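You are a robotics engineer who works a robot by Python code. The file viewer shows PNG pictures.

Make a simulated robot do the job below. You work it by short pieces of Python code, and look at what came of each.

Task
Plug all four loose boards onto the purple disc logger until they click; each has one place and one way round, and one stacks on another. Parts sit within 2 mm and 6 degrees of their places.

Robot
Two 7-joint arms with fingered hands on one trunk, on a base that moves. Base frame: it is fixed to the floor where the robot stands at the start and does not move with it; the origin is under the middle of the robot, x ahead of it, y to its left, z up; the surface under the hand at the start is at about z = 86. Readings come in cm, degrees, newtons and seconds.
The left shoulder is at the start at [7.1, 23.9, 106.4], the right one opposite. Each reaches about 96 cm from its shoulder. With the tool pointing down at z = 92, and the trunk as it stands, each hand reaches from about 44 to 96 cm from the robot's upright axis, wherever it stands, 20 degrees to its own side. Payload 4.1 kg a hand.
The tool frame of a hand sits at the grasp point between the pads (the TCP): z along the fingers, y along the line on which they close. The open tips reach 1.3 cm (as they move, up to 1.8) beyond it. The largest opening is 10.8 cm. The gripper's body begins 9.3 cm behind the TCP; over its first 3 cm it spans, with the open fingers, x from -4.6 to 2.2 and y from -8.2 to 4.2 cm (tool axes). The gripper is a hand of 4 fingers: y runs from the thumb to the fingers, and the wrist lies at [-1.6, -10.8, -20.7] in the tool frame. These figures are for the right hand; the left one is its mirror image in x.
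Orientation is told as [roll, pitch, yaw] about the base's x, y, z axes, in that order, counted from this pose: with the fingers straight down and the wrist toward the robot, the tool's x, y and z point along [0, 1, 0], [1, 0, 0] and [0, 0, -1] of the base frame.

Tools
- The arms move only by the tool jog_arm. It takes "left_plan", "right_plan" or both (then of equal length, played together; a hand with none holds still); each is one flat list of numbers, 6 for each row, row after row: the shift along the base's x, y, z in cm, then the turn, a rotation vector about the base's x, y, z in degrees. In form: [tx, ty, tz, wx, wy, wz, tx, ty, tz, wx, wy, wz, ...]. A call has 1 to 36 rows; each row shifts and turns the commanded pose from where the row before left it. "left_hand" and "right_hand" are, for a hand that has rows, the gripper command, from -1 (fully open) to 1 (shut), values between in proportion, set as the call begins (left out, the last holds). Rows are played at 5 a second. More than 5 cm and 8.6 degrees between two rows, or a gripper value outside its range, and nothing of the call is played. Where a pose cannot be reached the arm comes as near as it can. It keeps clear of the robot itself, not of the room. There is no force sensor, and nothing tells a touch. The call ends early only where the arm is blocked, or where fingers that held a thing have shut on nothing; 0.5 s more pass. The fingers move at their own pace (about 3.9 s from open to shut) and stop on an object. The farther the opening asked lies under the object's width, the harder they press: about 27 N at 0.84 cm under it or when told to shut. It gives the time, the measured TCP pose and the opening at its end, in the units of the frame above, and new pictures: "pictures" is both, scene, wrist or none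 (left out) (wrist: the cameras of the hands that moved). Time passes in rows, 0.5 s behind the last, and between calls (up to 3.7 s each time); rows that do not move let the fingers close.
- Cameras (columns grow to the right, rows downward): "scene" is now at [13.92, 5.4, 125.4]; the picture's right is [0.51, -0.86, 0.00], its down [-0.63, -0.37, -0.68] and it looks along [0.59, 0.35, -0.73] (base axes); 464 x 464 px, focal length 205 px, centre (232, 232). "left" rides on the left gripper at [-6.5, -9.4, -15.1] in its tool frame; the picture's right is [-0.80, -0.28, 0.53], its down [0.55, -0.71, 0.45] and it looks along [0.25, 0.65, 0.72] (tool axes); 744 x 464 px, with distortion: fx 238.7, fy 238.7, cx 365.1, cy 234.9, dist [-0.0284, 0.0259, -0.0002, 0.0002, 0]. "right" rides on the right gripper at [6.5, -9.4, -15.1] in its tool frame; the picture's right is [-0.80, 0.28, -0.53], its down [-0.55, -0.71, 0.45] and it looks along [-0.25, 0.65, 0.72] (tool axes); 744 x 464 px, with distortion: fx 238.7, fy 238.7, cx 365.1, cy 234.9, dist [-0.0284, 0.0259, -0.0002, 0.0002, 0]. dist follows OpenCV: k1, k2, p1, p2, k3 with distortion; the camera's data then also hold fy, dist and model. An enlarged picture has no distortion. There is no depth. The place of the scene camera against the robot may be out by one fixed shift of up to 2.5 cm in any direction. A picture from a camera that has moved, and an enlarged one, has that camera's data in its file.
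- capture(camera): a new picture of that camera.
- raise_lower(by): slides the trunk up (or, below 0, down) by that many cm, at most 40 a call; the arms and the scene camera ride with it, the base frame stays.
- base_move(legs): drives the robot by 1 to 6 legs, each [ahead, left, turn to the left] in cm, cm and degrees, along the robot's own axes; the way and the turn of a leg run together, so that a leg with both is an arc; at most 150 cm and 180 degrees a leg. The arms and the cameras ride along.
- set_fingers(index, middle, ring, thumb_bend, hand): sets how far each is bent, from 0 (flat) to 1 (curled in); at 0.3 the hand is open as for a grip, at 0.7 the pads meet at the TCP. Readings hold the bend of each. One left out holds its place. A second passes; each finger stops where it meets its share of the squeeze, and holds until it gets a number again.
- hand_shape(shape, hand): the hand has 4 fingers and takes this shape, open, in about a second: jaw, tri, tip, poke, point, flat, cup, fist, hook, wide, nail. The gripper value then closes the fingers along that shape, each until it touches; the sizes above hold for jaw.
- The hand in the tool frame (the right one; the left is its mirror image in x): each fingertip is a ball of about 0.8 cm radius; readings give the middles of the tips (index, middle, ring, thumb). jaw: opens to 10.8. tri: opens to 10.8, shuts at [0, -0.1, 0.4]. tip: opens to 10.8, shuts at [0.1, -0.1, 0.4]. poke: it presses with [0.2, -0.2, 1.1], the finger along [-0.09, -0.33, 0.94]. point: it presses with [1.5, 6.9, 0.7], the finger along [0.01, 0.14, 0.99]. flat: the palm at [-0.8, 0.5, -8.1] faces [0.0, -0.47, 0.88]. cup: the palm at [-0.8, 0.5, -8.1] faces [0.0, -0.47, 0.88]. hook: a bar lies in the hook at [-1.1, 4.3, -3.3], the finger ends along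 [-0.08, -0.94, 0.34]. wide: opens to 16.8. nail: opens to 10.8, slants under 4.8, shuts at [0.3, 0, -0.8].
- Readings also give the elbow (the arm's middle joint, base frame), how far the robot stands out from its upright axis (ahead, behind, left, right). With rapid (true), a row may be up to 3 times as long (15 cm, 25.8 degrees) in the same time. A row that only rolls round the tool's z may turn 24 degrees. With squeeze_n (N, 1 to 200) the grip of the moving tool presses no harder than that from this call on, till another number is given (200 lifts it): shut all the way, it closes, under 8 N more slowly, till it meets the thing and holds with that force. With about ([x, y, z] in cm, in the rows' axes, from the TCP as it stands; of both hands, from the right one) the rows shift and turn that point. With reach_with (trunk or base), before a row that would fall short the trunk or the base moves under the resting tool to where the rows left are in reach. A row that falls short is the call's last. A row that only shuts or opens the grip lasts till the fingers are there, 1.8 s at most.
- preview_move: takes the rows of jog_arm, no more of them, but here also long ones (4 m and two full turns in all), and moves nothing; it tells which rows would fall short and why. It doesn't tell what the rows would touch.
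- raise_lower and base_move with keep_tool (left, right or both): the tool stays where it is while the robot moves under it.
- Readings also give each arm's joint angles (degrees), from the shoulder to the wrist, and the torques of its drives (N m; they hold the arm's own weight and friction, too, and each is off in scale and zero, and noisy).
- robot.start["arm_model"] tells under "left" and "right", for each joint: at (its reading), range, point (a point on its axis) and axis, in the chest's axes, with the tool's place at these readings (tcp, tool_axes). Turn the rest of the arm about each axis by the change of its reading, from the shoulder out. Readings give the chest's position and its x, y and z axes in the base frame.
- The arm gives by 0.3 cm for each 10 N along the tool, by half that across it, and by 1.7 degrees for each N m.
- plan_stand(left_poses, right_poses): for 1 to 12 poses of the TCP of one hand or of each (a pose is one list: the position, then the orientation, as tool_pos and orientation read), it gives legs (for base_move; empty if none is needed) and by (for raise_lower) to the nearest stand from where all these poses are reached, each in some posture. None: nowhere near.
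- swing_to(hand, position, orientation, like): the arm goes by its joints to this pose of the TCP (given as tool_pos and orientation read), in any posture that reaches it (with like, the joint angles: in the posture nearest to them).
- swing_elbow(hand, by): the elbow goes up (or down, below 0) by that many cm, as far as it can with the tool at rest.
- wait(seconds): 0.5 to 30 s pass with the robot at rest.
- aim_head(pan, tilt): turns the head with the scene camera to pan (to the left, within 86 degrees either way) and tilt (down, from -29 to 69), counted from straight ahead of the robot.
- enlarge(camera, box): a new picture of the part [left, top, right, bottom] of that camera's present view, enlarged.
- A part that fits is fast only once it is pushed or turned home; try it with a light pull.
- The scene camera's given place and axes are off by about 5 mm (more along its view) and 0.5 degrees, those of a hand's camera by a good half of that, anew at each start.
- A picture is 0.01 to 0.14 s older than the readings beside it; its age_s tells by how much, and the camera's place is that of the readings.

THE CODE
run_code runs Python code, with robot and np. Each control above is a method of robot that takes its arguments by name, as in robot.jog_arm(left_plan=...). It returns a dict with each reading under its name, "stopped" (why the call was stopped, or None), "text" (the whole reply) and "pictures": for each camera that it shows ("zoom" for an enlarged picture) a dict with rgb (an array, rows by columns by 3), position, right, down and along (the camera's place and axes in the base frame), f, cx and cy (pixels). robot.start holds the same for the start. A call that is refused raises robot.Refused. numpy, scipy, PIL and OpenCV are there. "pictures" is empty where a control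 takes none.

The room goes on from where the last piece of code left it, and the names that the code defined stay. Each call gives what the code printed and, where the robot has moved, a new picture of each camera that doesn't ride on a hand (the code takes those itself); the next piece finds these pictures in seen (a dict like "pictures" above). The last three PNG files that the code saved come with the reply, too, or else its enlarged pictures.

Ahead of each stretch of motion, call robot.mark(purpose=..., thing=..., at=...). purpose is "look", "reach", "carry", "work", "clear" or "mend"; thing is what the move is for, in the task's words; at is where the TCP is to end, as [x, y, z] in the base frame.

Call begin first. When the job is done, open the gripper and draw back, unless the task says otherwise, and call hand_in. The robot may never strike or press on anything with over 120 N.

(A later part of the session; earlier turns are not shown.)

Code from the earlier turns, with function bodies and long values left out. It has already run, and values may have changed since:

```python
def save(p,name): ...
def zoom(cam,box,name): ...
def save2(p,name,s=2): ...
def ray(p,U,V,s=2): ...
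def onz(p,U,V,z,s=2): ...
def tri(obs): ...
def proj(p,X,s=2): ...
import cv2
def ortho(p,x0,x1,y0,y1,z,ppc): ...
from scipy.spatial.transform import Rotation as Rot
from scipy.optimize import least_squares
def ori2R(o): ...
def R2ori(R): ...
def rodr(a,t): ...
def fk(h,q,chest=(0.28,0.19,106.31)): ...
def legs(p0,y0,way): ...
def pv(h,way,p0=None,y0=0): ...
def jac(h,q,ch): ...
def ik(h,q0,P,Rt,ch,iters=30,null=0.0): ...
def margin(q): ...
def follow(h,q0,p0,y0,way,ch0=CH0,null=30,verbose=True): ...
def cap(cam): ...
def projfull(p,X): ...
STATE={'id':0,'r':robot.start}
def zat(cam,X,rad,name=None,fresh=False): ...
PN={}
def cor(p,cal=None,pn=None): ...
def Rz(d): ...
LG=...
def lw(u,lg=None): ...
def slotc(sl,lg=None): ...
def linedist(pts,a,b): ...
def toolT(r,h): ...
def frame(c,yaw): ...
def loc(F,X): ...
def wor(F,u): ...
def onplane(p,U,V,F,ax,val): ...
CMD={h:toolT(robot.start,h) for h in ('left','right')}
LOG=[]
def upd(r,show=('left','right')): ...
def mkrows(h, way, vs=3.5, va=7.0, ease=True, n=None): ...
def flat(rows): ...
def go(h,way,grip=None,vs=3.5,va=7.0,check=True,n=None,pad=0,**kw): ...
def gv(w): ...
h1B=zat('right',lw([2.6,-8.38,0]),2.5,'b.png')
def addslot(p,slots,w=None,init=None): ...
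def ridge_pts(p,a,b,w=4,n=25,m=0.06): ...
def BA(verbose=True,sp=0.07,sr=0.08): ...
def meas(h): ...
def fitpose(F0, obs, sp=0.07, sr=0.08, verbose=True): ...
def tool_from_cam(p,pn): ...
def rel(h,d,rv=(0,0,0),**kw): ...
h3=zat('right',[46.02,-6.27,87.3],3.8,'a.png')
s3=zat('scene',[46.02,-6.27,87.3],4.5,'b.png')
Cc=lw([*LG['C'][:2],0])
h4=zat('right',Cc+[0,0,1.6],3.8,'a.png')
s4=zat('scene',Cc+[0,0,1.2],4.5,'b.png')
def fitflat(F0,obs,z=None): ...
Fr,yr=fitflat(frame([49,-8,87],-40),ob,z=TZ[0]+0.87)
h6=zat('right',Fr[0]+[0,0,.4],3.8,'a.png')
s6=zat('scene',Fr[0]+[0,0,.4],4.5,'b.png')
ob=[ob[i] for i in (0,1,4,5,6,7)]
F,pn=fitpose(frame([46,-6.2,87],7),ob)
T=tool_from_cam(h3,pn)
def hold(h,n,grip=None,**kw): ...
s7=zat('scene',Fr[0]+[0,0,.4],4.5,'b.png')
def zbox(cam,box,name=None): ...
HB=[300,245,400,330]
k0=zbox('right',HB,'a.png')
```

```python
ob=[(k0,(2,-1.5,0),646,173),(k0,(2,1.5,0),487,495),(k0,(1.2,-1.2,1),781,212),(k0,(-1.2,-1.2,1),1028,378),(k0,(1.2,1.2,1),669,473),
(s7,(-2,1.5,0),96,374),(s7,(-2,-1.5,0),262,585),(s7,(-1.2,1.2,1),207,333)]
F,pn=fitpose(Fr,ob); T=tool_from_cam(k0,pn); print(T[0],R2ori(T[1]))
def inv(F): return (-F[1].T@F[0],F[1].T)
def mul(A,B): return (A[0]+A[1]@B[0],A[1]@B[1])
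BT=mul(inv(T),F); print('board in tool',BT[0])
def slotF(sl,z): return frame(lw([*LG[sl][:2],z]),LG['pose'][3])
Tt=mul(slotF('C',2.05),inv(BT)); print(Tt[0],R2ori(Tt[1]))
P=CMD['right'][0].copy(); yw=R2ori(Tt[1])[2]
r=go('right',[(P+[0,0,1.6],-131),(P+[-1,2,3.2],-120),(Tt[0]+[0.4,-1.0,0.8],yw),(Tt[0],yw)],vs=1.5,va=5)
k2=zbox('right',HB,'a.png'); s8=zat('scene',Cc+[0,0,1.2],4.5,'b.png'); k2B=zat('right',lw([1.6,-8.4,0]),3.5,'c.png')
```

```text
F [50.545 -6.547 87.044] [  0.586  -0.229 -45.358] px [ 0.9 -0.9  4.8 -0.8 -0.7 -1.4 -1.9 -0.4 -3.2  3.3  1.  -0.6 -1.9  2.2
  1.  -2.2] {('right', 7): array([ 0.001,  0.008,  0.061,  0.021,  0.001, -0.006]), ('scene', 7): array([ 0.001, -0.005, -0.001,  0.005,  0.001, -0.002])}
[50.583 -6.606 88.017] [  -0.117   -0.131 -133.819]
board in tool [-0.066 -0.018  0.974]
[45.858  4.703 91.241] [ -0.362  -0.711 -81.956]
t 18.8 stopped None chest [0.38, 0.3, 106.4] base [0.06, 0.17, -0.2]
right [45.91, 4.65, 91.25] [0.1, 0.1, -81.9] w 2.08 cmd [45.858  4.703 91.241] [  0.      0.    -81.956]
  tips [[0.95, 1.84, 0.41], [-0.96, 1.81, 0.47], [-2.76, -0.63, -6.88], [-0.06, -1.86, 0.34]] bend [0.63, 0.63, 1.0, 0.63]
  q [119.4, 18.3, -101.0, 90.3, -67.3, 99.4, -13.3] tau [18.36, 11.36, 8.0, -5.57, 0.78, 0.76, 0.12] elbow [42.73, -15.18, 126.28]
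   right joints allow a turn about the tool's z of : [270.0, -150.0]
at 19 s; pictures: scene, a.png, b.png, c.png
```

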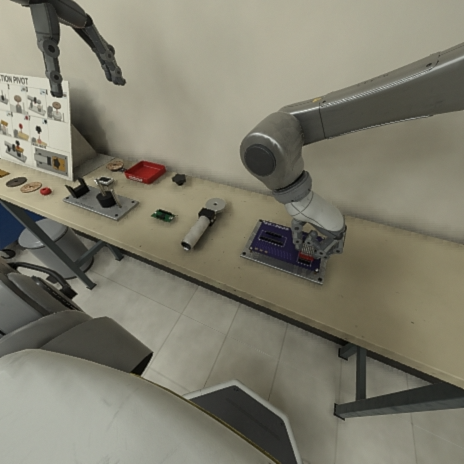

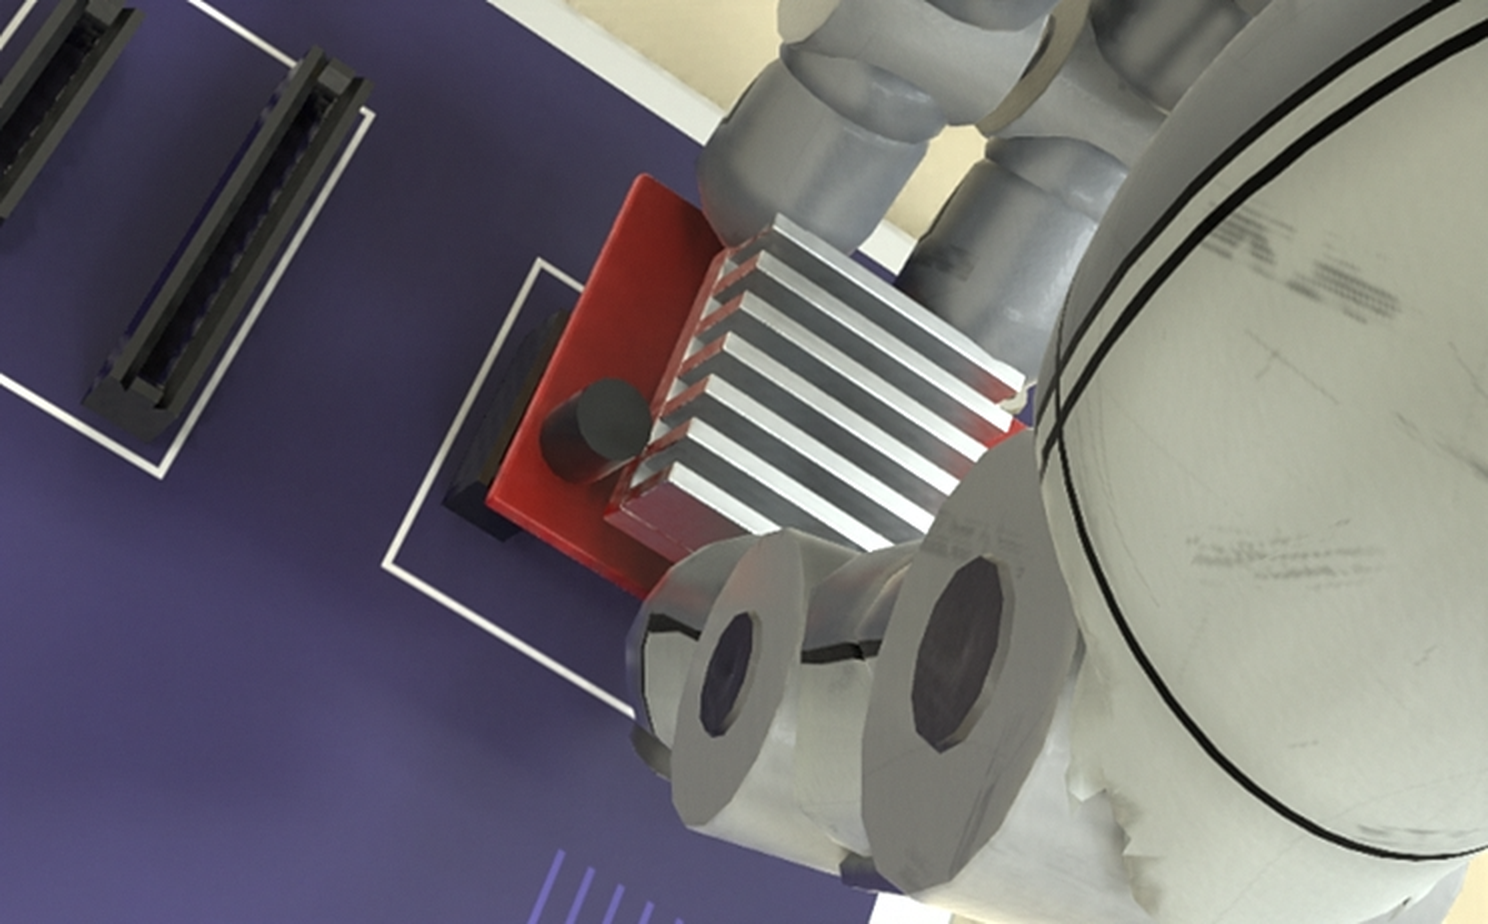

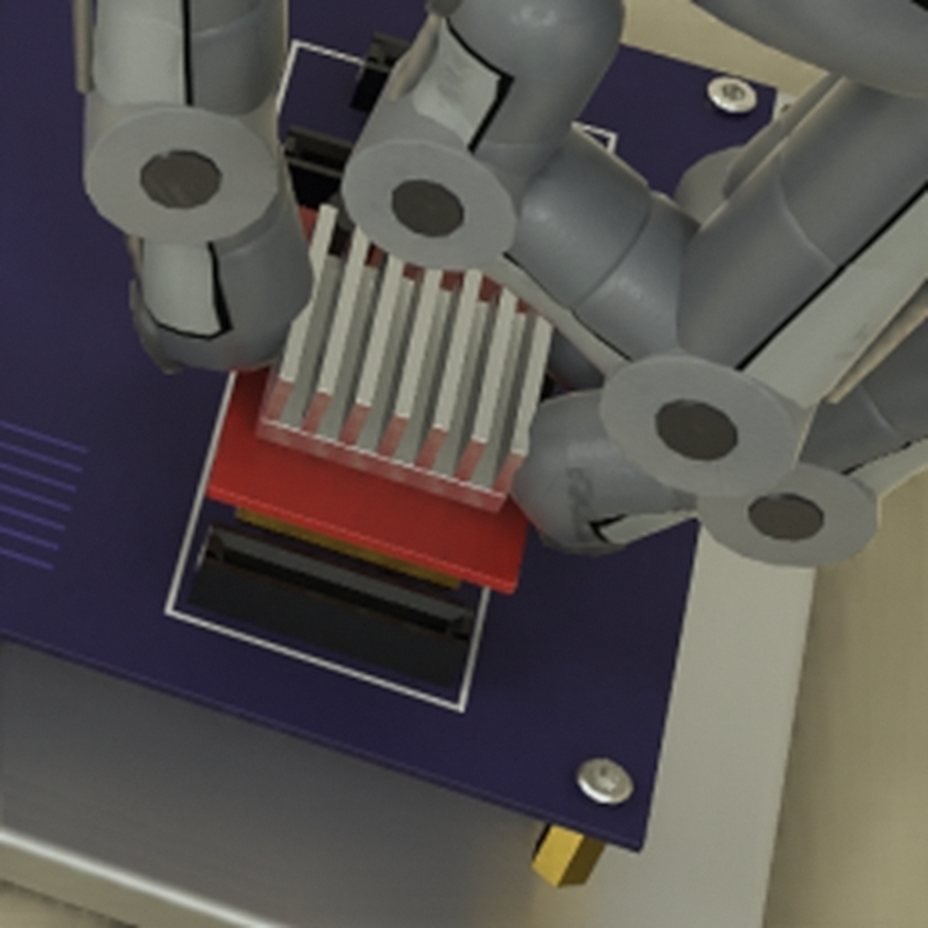

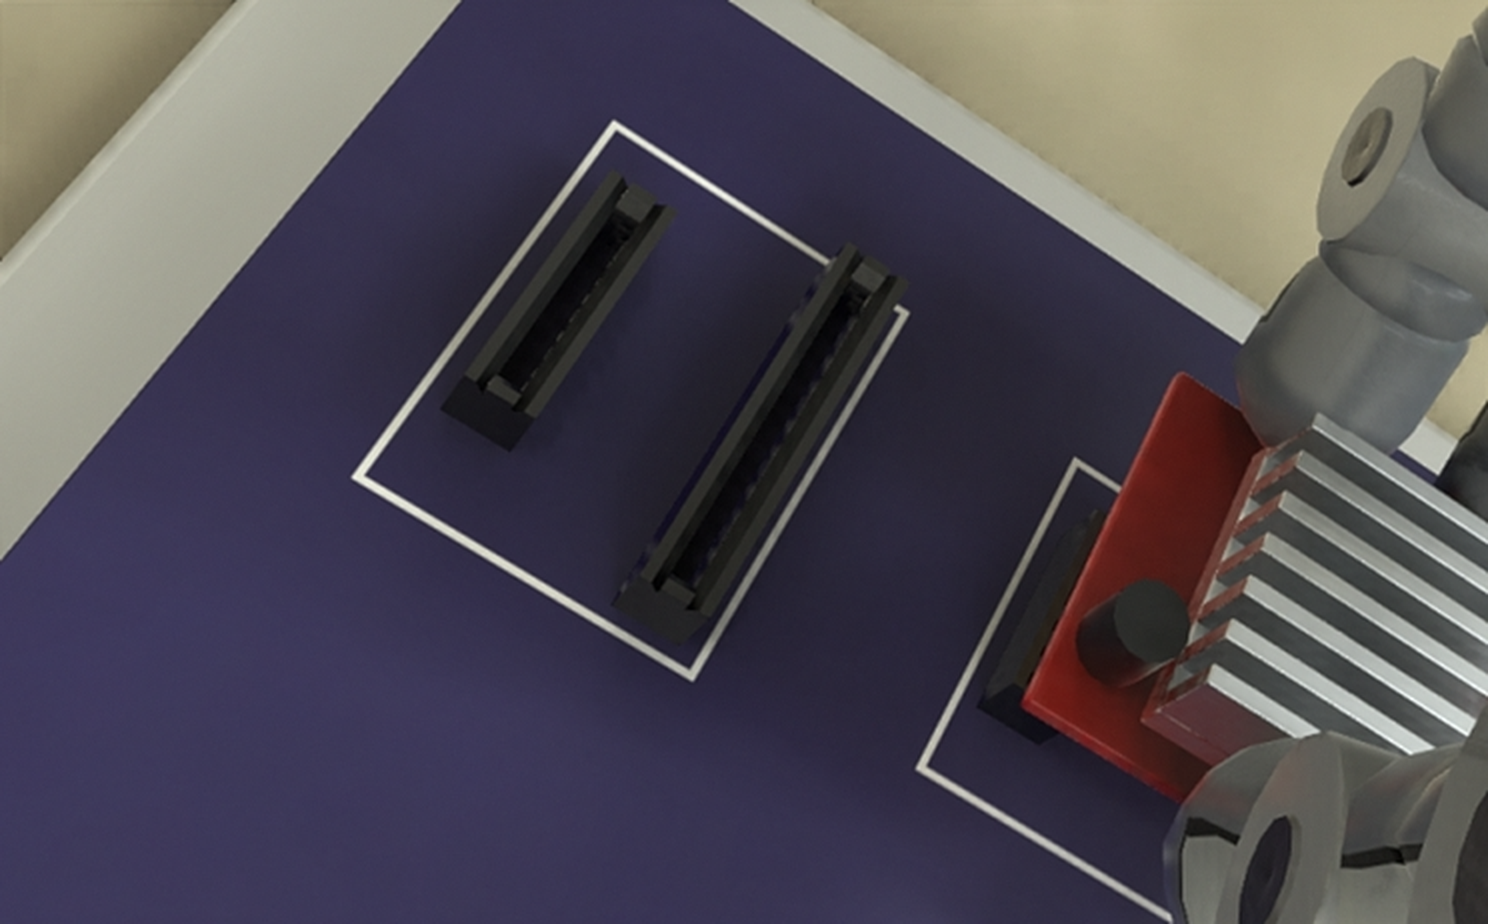

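```python
def localize(pics,slots='ABC'):
    # fit this shot's pose noise to the logger outlines
    key=(pics[0]['cam'],pics[0]['sid'])
    for it,wf in enumerate((0.22,0.11)):
        ob=[]
        for p in pics:
            q=cor(p)
            for sl in slots:
                cs=slotc(sl); dep=(cs-q['position'])@q['along']
                if dep.min()<3: continue
                c=proj(q,cs,1); sc=p['f']/dep.mean()
                for i in range(4):
                    pts=ridge_pts(p,c[i],c[(i+1)%4],w=max(3,wf*sc))
                    if len(pts)>2: ob.append((p,cs,i,pts))
        def res(x):
            r=[]
            for p,cs,i,pts in ob:
                c=proj(cor(p,None,{key:x}),cs,1); r.append(linedist(pts,c[i],c[(i+1)%4])/0.5)
            return np.concatenate(r+[x/([.08]*3+[.1]*3)])
        s=least_squares(res,PN.get(key,np.zeros(6)),loss='soft_l1'); PN[key]=s.x
    print('loc',key,s.x,'n',[len(o[3]) for o in ob],'rms px',np.sqrt(np.mean(s.fun[:-6]**2))*.5 if ob else None)
def fit6(F0,obs,ref=None):
    def un(x): return (F0[0]+x[:3],Rot.from_rotvec(np.radians(x[3:6])).as_matrix()@F0[1])
    s=least_squares(lambda x:np.concatenate([proj(cor(p),wor(un(x),m))-[U,V] for p,m,U,V in obs]),np.zeros(6)); F=un(s.x)
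    print('px',s.fun.round(1))
    if ref is not None:
        E=mul(inv(ref),F); print('in ref',E[0],Rot.from_matrix(E[1]).as_euler('xyz',degrees=True))
    return F
localize([k2,k2B],'BC'); localize([s8],'BC')
ob=[(k2,(2,-1.5,0),641,172),(k2,(2,1.5,0),485,499),(k2,(1.2,-1.2,1),777,213),(k2,(-1.2,-1.2,1),1026,377),(k2,(1.2,1.2,1),668,476),
(s8,(-2,1.5,0),208,491),(s8,(-2,-1.5,0),516,588),(s8,(-1.2,1.2,1),278,376),(s8,(1.2,1.2,1),321,205),(s8,(-1.2,-1.2,1),528,455)]
F=fit6(slotF('C',2.05),ob,slotF('C',0))
print('blade ends',onplane(s8,238,520,slotF('C',0),0,-1.57),onplane(s8,457,589,slotF('C',0),0,-1.57))
for a,c in [((206,516),(769,612)),((198,546),(810,629)),((463,594),(888,324)),((458,627),(923,341))]: print('socket top',loc(slotF('C',0),tri([(cor(s4),*a),(cor(h4),*c)])[0]))
```

```text
loc ('right', 9) [-0.076  0.014  0.023 -0.079 -0.053  0.16 ] n [7, 3, 11, 25, 15, 25, 19, 25, 21, 14] rms px 0.10588510842477691
loc ('scene', 9) [-0.013  0.016 -0.01   0.022 -0.001 -0.003] n [5, 3, 25, 10] rms px 0.040276347222143176
px [ 1.5  0.4  5.4 -1.1 -0.3 -2.1 -2.7 -1.6 -3.3  3.4 -0.  -3.1 -0.5 -0.9
  0.5  1.7  0.5  0.8 -1.6  0.8]
in ref [0.036 0.07  2.087] [ 0.755 -0.846  0.62 ]
blade ends [-1.57   1.139  1.258] [-1.57  -1.029  1.287]
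socket top [-1.238  1.335  0.696]
socket top [-1.692  1.335  0.734]
socket top [-1.259 -1.291  0.811]
socket top [-1.71  -1.299  0.82 ]
at 19 s; pictures: none, as the robot has not moved
```

```python
robot.mark(purpose='work',thing='red board',at=[45.8,4.6,90.0])
P=CMD['right'][0].copy(); d=Rz(6.5)@[-0.035,-0.06,0]; Rn=Rot.from_rotvec(np.radians([-0.4,0.4,-0.5])).as_matrix()@CMD['right'][1]
r=go('right',[(P+d+[0,0,-0.3],Rn),(P+d+[0,0,-1.0],Rn)],n=5)
k3=zbox('right',HB,'a.png'); s9=zat('scene',Cc+[0,0,1.2],4.5,'b.png'); k3B=zat('right',lw([1.6,-8.4,0]),3.5)
localize([k3,k3B],'BC'); localize([s9],'BC')
```

```text
t 20.3 stopped None chest [0.33, 0.29, 106.4] base [0.06, 0.17, -0.2]
right [45.83, 4.63, 90.45] [-0.5, -0.2, -82.5] w 2.11 cmd [45.83   4.64  90.241] [ -0.451  -0.342 -82.454]
  tips [[0.95, 1.77, 0.51], [-0.96, 1.81, 0.47], [-2.76, -0.63, -6.88], [-0.06, -1.86, 0.34]] bend [0.62, 0.63, 1.0, 0.62]
  q [118.6, 17.6, -101.5, 89.7, -67.3, 99.3, -13.1] tau [16.75, 8.89, 6.76, -5.42, 0.71, -0.18, 0.1] elbow [42.92, -15.03, 125.84]
   right joints allow a turn about the tool's z of : [270.0, -150.0]
loc ('right', 10) [ 0.06  -0.061  0.011 -0.049 -0.013  0.04 ] n [12, 24, 12, 25, 19, 25, 18, 12] rms px 0.121206634401055
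loc ('scene', 10) [ 0.009  0.003  0.001  0.014 -0.004  0.006] n [6, 11, 6, 25, 6] rms px 0.04017324718272697
at 20 s; pictures: scene, a.png, b.png
```

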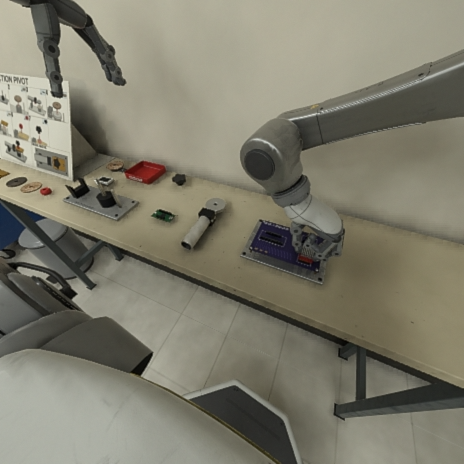

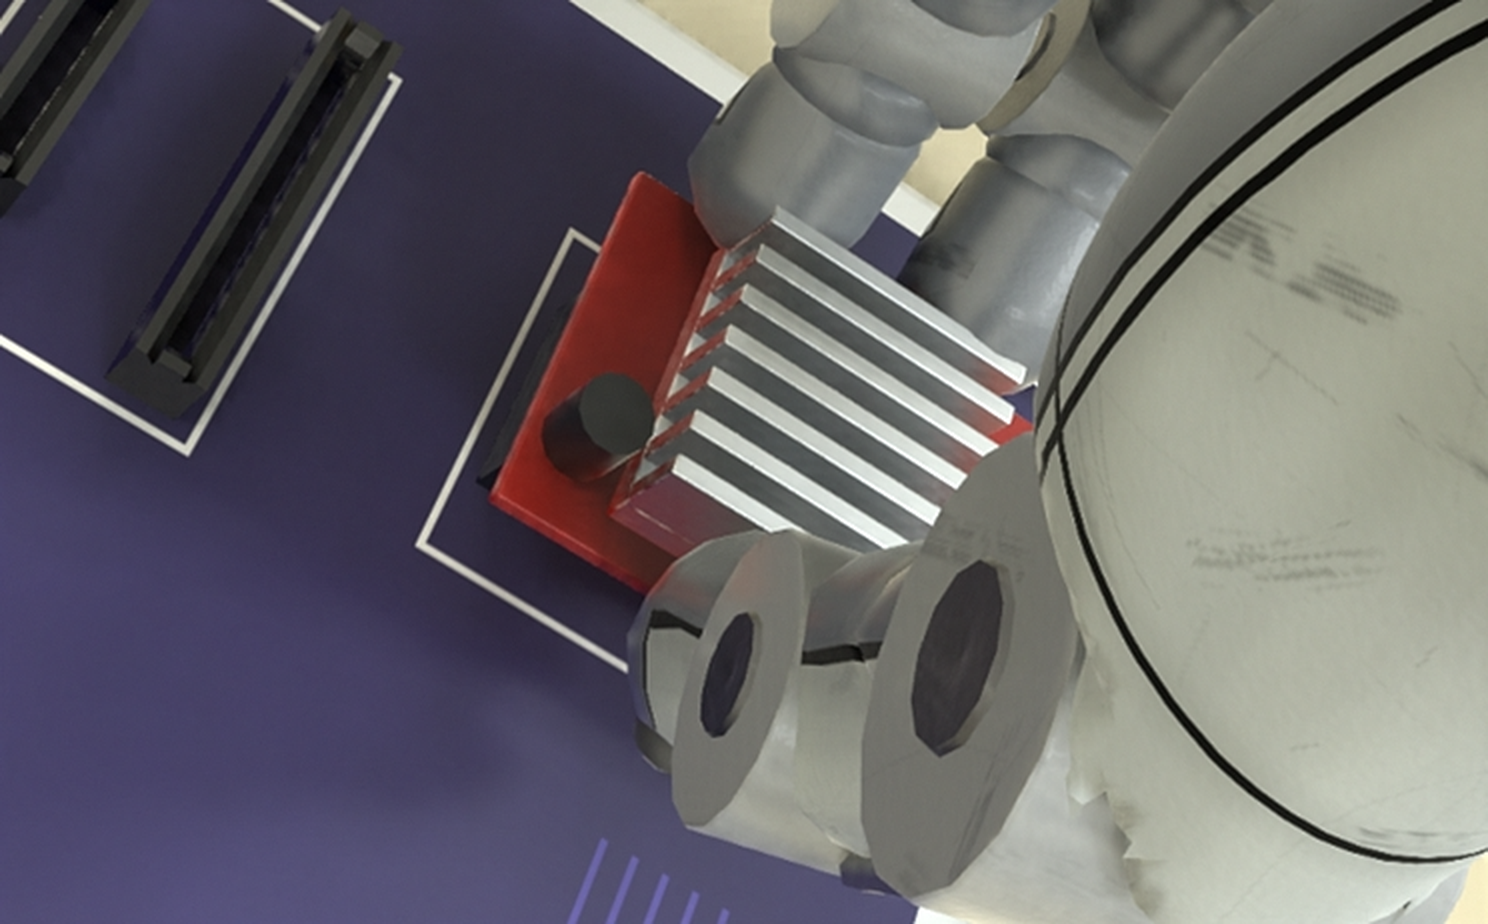

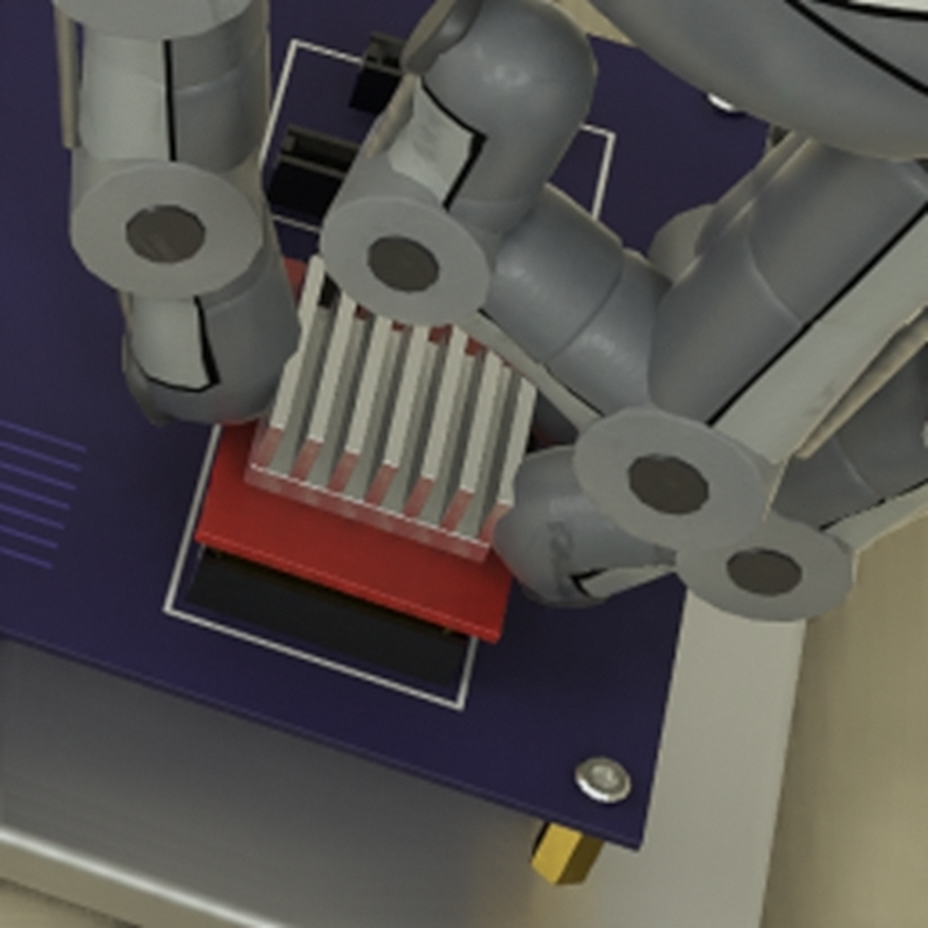

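```python
ob=[(k3,(2,-1.5,0),639,171),(k3,(2,1.5,0),491,495),(k3,(1.2,-1.2,1),777,206),(k3,(-1.2,-1.2,1),1028,369),(k3,(1.2,1.2,1),672,470),
(s9,(-2,1.5,0),197,534),(s9,(-2,-1.5,0),499,635),(s9,(-1.2,1.2,1),268,425),(s9,(1.2,1.2,1),310,256),(s9,(-1.2,-1.2,1),513,506)]
F=fit6(slotF('C',1.2),ob,slotF('C',0))
def force(h,r0,r1):
    q=np.array(r1[h+'_joint angles']); p,R,J,pts=jac(h,q,np.array(r1['chest position'])); dt=np.array(r1[h+'_joint torques'])-np.array(r0[h+'_joint torques'])
    W=1/np.array([1.2,1.2,.6,.5,.1,.1,.06]); A=-J[:3].T/100
    f=np.linalg.lstsq(np.vstack([A*W[:,None],np.diag([.3,.3,0])]),np.r_[dt*W,0,0,0],rcond=None)[0]; print('force on tool',f.round(1)); return f
Rfree=LOG[-2]; force('right',Rfree,LOG[-1])
print(tool_from_cam(k2,PN)[0],tool_from_cam(k3,PN)[0])
```

```text
px [ 2.  -0.3  3.3 -0.1 -0.2 -0.1 -3.2  0.1 -2.1  2.7  0.5 -1.5  0.4  0.4
  0.9 -0.3  1.9  0.1 -0.7 -0.3]
in ref [ 0.013 -0.013  1.319] [1.667 0.092 0.332]
force on tool [-0.1 -1.3  6.3]
[45.862  4.753 91.284] [45.845  4.673 90.449]
at 20 s; pictures: none, as the robot has not moved
```

```python
r=rel('right',[0,0,-0.45],n=3); force('right',Rfree,LOG[-1])
k4=zbox('right',HB,'a.png'); s10=zat('scene',Cc+[0,0,1.2],4.5,'b.png'); k4B=zat('right',lw([1.6,-8.4,0]),3.5)
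localize([k4,k4B],'BC'); localize([s10],'BC'); print(tool_from_cam(k4,PN)[0])
```

```text
t 21.4 stopped None chest [0.23, 0.2, 106.28] base [0.06, 0.17, -0.2]
right [45.89, 4.61, 90.16] [-0.6, -0.2, -82.5] w 2.29 cmd [45.83   4.64  89.791] [ -0.451  -0.342 -82.454]
  tips [[0.93, 1.81, 0.37], [-1.05, 1.81, 0.27], [-2.76, -0.63, -6.88], [-0.06, -1.86, 0.34]] bend [0.63, 0.63, 1.0, 0.61]
  q [118.3, 17.4, -101.7, 89.7, -67.5, 99.1, -13.0] tau [15.81, 8.35, 5.81, -4.98, 0.75, -0.55, 0.01] elbow [42.91, -14.99, 125.36]
   right joints allow a turn about the tool's z of : [270.0, -150.0]
force on tool [ 0.4 -1.2 10.2]
loc ('right', 11) [-0.034  0.018 -0.014 -0.08  -0.065  0.06 ] n [13, 19, 11, 25, 19, 25, 11, 11] rms px 0.06943219149800525
loc ('scene', 11) [ 0.005  0.007 -0.001  0.018 -0.009  0.012] n [6, 11, 16, 25, 4] rms px 0.04314723602429323
[45.857  4.643 90.117]
at 21 s; pictures: scene, a.png, b.png
```

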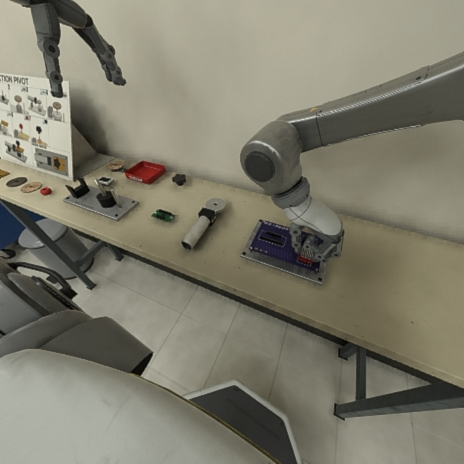

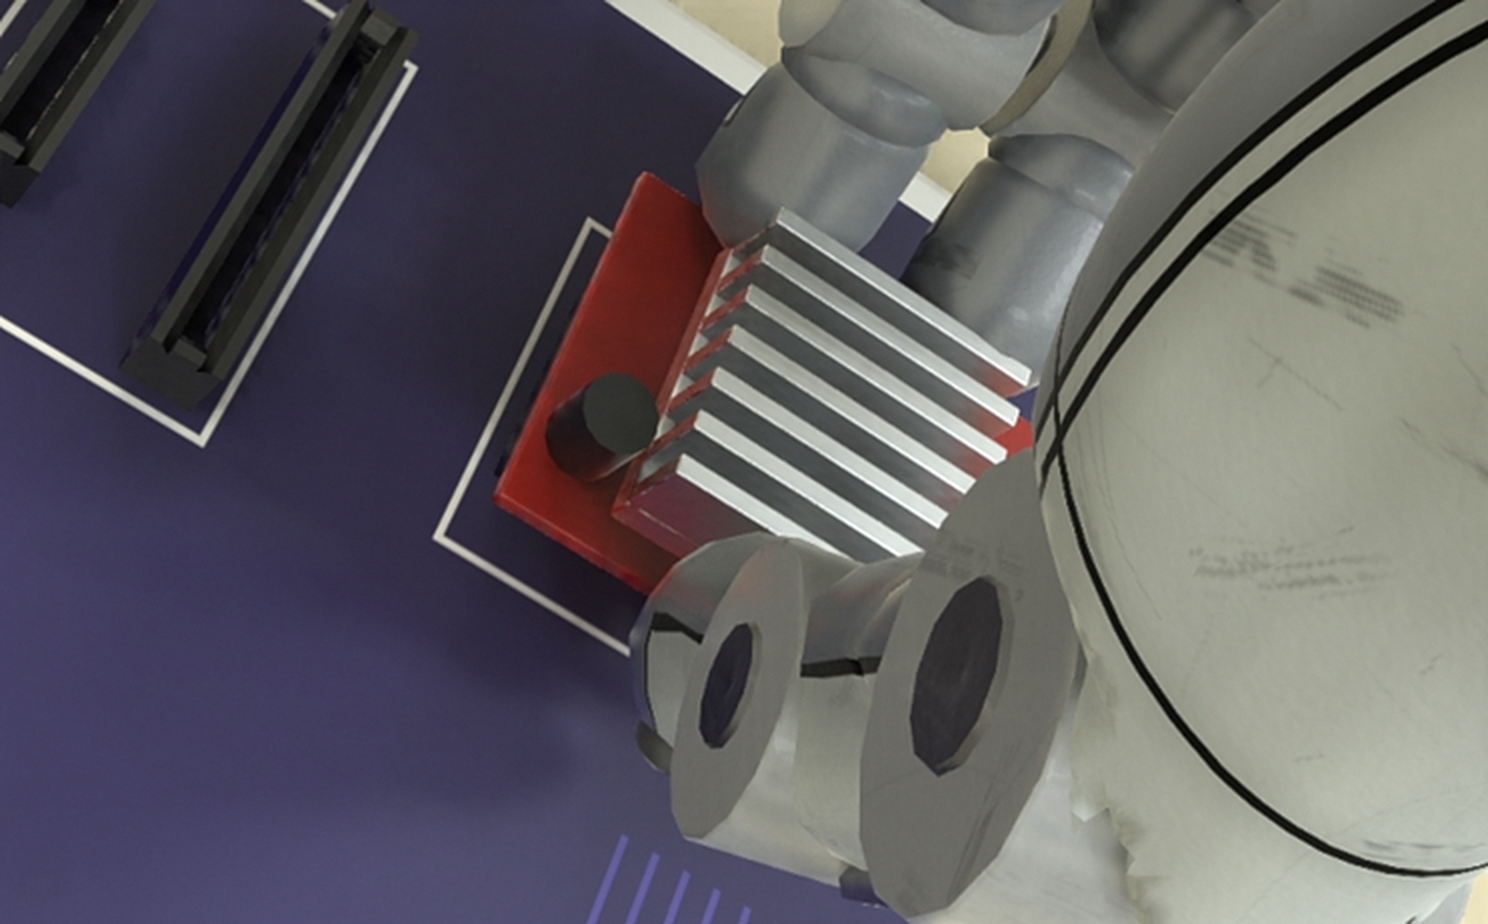

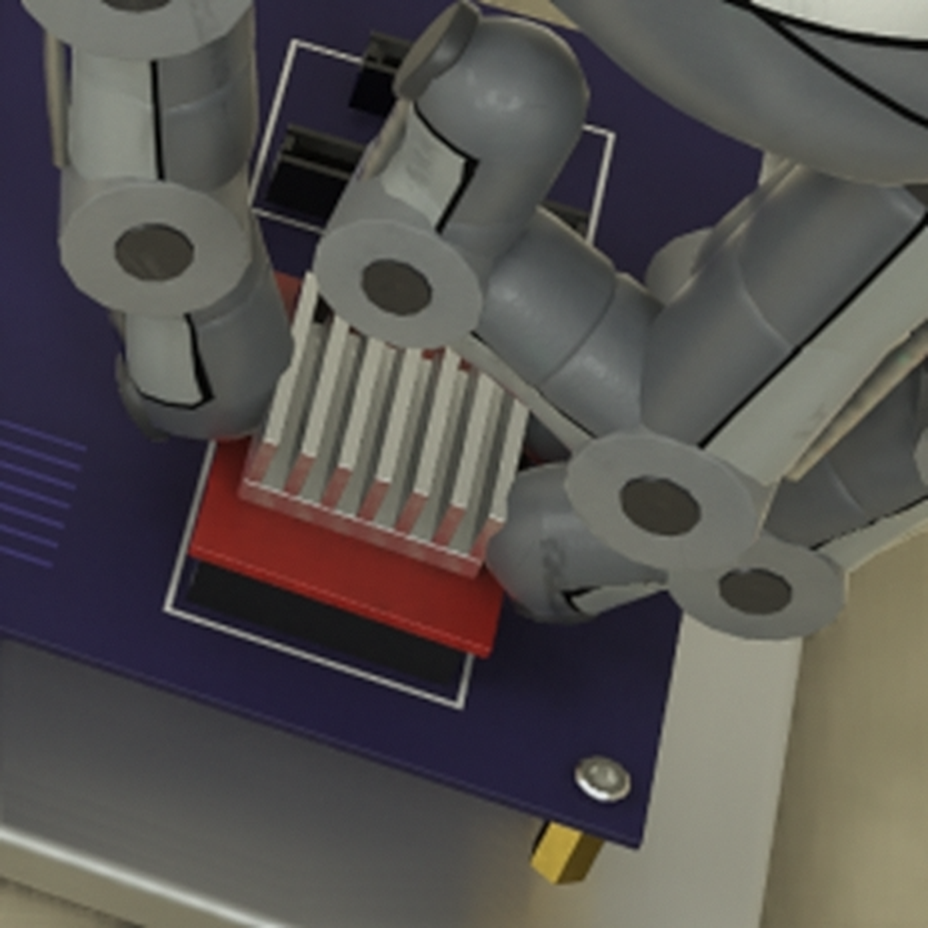

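```python
ob=[(k4,(2,-1.5,0),644,171),(k4,(2,1.5,0),495,495),(k4,(1.2,-1.2,1),781,207),(k4,(-1.2,-1.2,1),1033,371),(k4,(1.2,1.2,1),676,470),
(s10,(-2,1.5,0),190,550),(s10,(-2,-1.5,0),489,653),(s10,(-1.2,1.2,1),261,442),(s10,(1.2,1.2,1),303,273)]
F=fit6(slotF('C',1.2),ob,slotF('C',0))
r=rel('right',[0,0,-0.5],n=3); force('right',Rfree,LOG[-1])
k5=zbox('right',HB,'a.png'); s11=zat('scene',Cc+[0,0,1.2],4.5,'b.png'); k5B=zat('right',lw([1.6,-8.4,0]),3.5)
localize([k5,k5B],'BC'); localize([s11],'BC'); print(tool_from_cam(k5,PN)[0])
```

```text
px [ 1.6  0.3  2.6 -0.1  0.9  0.1 -3.8  1.3 -2.   3.4  0.5 -1.6  1.4 -0.7
  1.  -0.4  3.5  0.2]
in ref [ 0.009 -0.019  1.034] [ 1.737 -0.11   0.027]
t 22.3 stopped None chest [0.16, 0.13, 106.28] base [0.06, 0.17, -0.2]
right [45.78, 4.56, 90.07] [-0.4, -0.3, -82.5] w 2.35 cmd [45.83   4.64  89.291] [ -0.451  -0.342 -82.454]
  tips [[0.93, 1.81, 0.37], [-1.05, 1.81, 0.27], [-2.76, -0.63, -6.88], [-0.06, -1.86, 0.34]] bend [0.63, 0.63, 1.0, 0.61]
  q [118.2, 17.2, -101.8, 89.4, -67.6, 99.2, -13.0] tau [11.93, 6.25, 4.63, -4.47, 0.32, -1.94, -0.08] elbow [42.73, -15.18, 125.11]
   right joints allow a turn about the tool's z of : [270.0, -140.0]
force on tool [-0.7 -2.8 20.2]
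loc ('right', 12) [-0.031 -0.006  0.053 -0.075 -0.075  0.095] n [3, 14, 17, 8, 25, 19, 25, 14, 9] rms px 0.13652571673460803
loc ('scene', 12) [ 0.016 -0.013  0.031 -0.    -0.007  0.007] n [7, 11, 3, 21, 3, 25, 4] rms px 0.046382792368874694
[45.863  4.658 90.019]
at 22 s; pictures: scene, a.png, b.png
```

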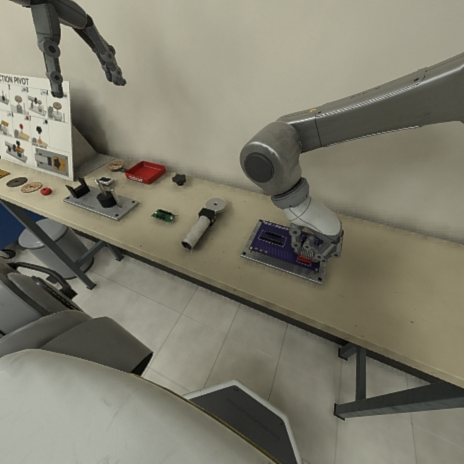

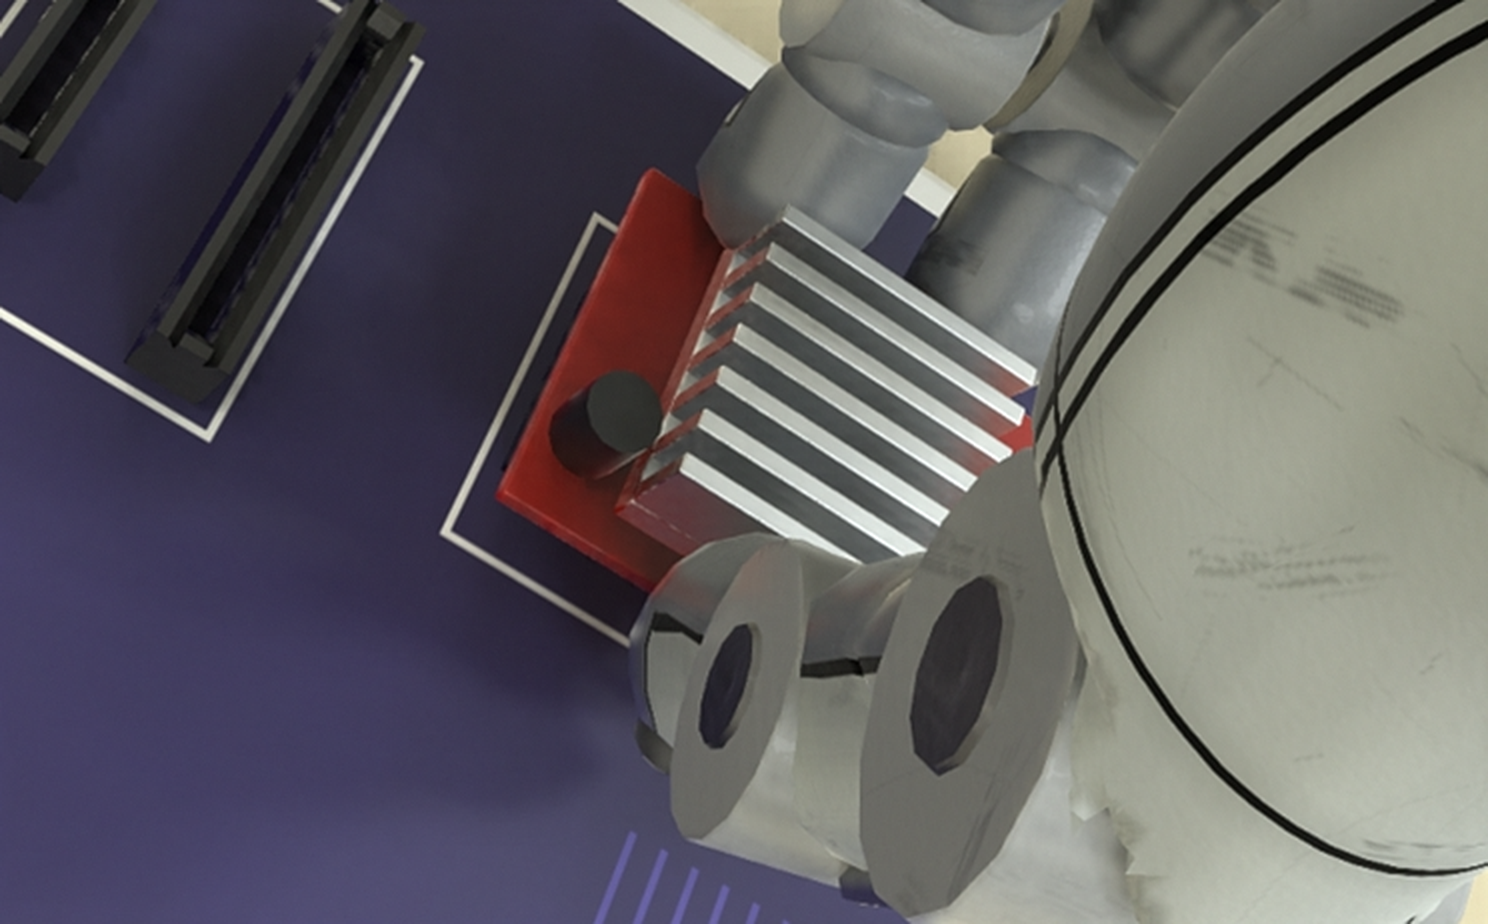

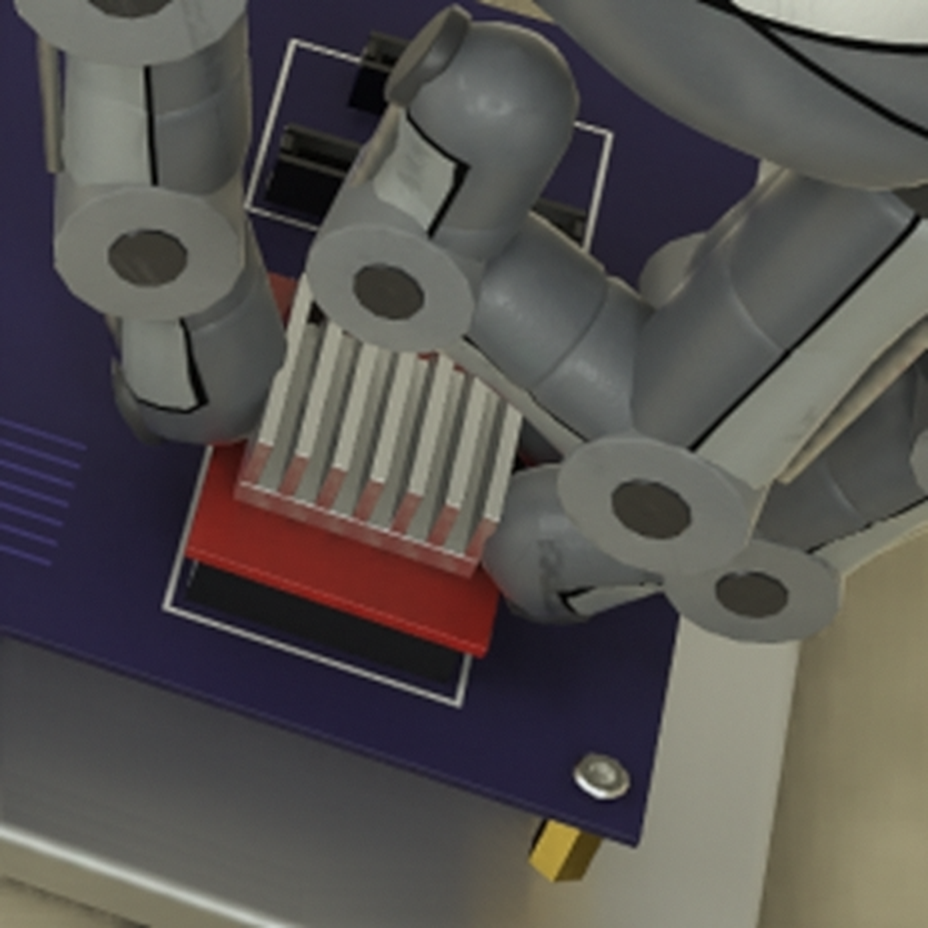

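```python
ob=[(k5,(2,-1.5,0),651,167),(k5,(2,1.5,0),497,492),(k5,(1.2,-1.2,1),788,205),(k5,(-1.2,-1.2,1),1039,371),(k5,(1.2,1.2,1),679,468),
(s11,(-2,1.5,0),185,551),(s11,(-2,-1.5,0),485,652),(s11,(-1.2,1.2,1),256,443),(s11,(1.2,1.2,1),297,275)]
F=fit6(slotF('C',1.2),ob,slotF('C',0))
# socket top of B from the near-vertical and the slanted hand views, and the scene view
for a,b,c in [((522,541),(465,375),(365,38)),((626,579),(537,418),(356,66)),((821,152),(613,170),(545,89)),((912,190),(678,211),(540,117)),((746,778),(637,571),(283,127)),((843,819),(709,616),(275,155)),((1159,166),(846,242),(578,212)),((1240,203),(908,282),(574,243))]:
    X,e=tri([(cor(h1B),*a),(cor(k2B),*b),(cor(s4),*c)]); print(loc(slotF('B',0),X),np.round(e,3))
kk=zat('right',Cc+[0.5,0,1.0],2.2,'a.png'); ss=zat('scene',Cc+[-1.5,0,0.8],2.5,'b.png')
```

```text
px [ 1.6  0.2  3.4 -0.3  0.2  0.  -3.7  1.2 -2.4  4.5  1.  -1.6  1.2 -0.5
  0.1 -0.7  5.1 -0.2]
in ref [ 0.009 -0.011  0.989] [ 0.762 -0.144 -0.316]
[1.191 1.026 0.678] [0.008 0.006 0.004]
[0.607 1.039 0.754] [0.018 0.008 0.013]
[ 1.191 -1.017  0.695] [0.011 0.006 0.011]
[ 0.614 -1.006  0.778] [0.026 0.026 0.019]
[-0.59   1.619  0.681] [0.013 0.017 0.019]
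[-1.175  1.642  0.782] [0.022 0.016 0.013]
[-0.597 -1.615  0.717] [0.009 0.015 0.011]
[-1.17  -1.606  0.787] [0.012 0.041 0.038]
at 22 s; pictures: a.png, b.png
```

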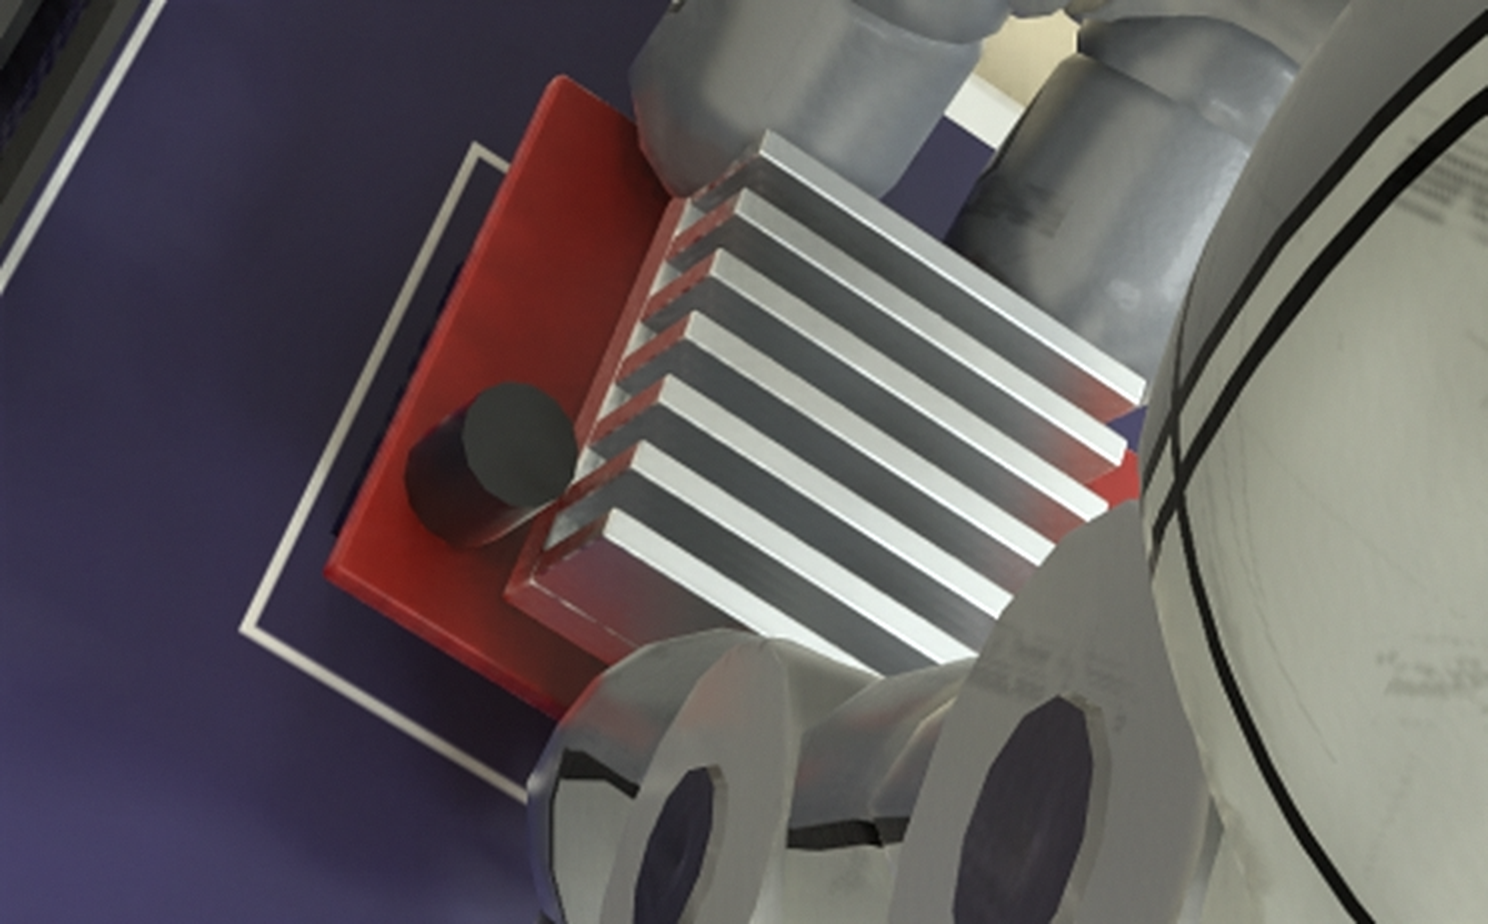

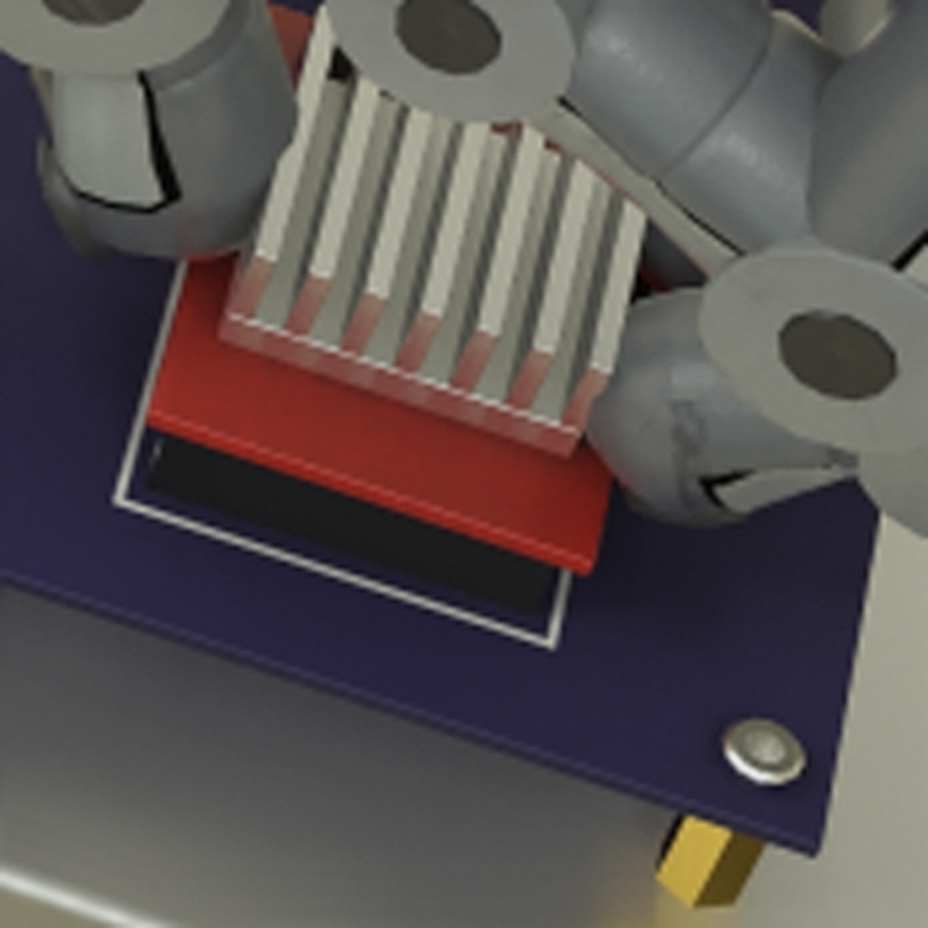

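```python
r=rel('right',[0,0,-0.4],n=2); force('right',Rfree,LOG[-1])
k6=zbox('right',HB,'a.png'); s12=zat('scene',Cc+[0,0,1.2],4.5,'b.png'); k6B=zat('right',lw([1.6,-8.4,0]),3.5)
localize([k6,k6B],'BC'); localize([s12],'BC'); print(tool_from_cam(k6,PN)[0])
def track(obs,new,w=9,sr=14):
    # follow picked corners into new pictures by template matching
    out=[]
    for p,m,U,V in obs:
        q=new[p['cam']]; a=cv2.resize(p['rgb'],None,fx=2,fy=2,interpolation=cv2.INTER_CUBIC).astype(np.float32); b=cv2.resize(q['rgb'],None,fx=2,fy=2,interpolation=cv2.INTER_CUBIC).astype(np.float32)
        T=cv2.getRectSubPix(a,(2*w+1,2*w+1),(U,V)); Sx=cv2.getRectSubPix(b,(2*(w+sr)+1,)*2,(U,V))
        M=cv2.matchTemplate(Sx,T,cv2.TM_CCOEFF_NORMED); j,i=np.unravel_index(M.argmax(),M.shape); out.append((q,m,U+i-sr,V+j-sr))
    return [(q,m,float(U),float(V)) for q,m,U,V in out]
ob6=track(ob,{'right':k6,'scene':s12}); F=fit6(slotF('C',1.2),ob6,slotF('C',0))
```

```text
t 22.8 stopped None chest [0.15, 0.22, 106.47] base [0.06, 0.17, -0.2]
right [45.76, 4.73, 89.99] [-0.3, -0.5, -82.6] w 2.49 cmd [45.83   4.64  88.891] [ -0.451  -0.342 -82.454]
  tips [[0.91, 1.77, 0.42], [-0.96, 1.76, 0.27], [-2.76, -0.63, -6.88], [-0.11, -1.82, 0.23]] bend [0.63, 0.64, 1.0, 0.6]
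  q [118.5, 17.0, -102.6, 89.4, -67.3, 98.5, -13.2] tau [7.87, 2.88, 3.36, -3.07, 0.44, -3.26, -0.07] elbow [43.08, -14.68, 125.57]
   right joints allow a turn about the tool's z of : [270.0, -140.0]
force on tool [ 0.1 -4.1 30.3]
loc ('right', 13) [ 0.047  0.081 -0.004 -0.086 -0.05   0.041] n [3, 14, 25, 10, 25, 19, 25, 11, 7] rms px 0.10331222031438447
loc ('scene', 13) [ 0.001  0.019 -0.01   0.021 -0.004  0.012] n [7, 11, 4, 22, 25, 4] rms px 0.039035946542245833
[45.85   4.649 89.934]
px [ 1.6 -0.1  3.9 -0.6 -0.1  0.4 -4.   0.7 -2.2  4.7  0.4 -1.9  1.5 -0.5
 -0.4 -1.1  5.2  0.6]
in ref [ 0.013 -0.001  0.973] [ 0.818 -0.197 -0.253]
at 23 s; pictures: scene, a.png, b.png
```

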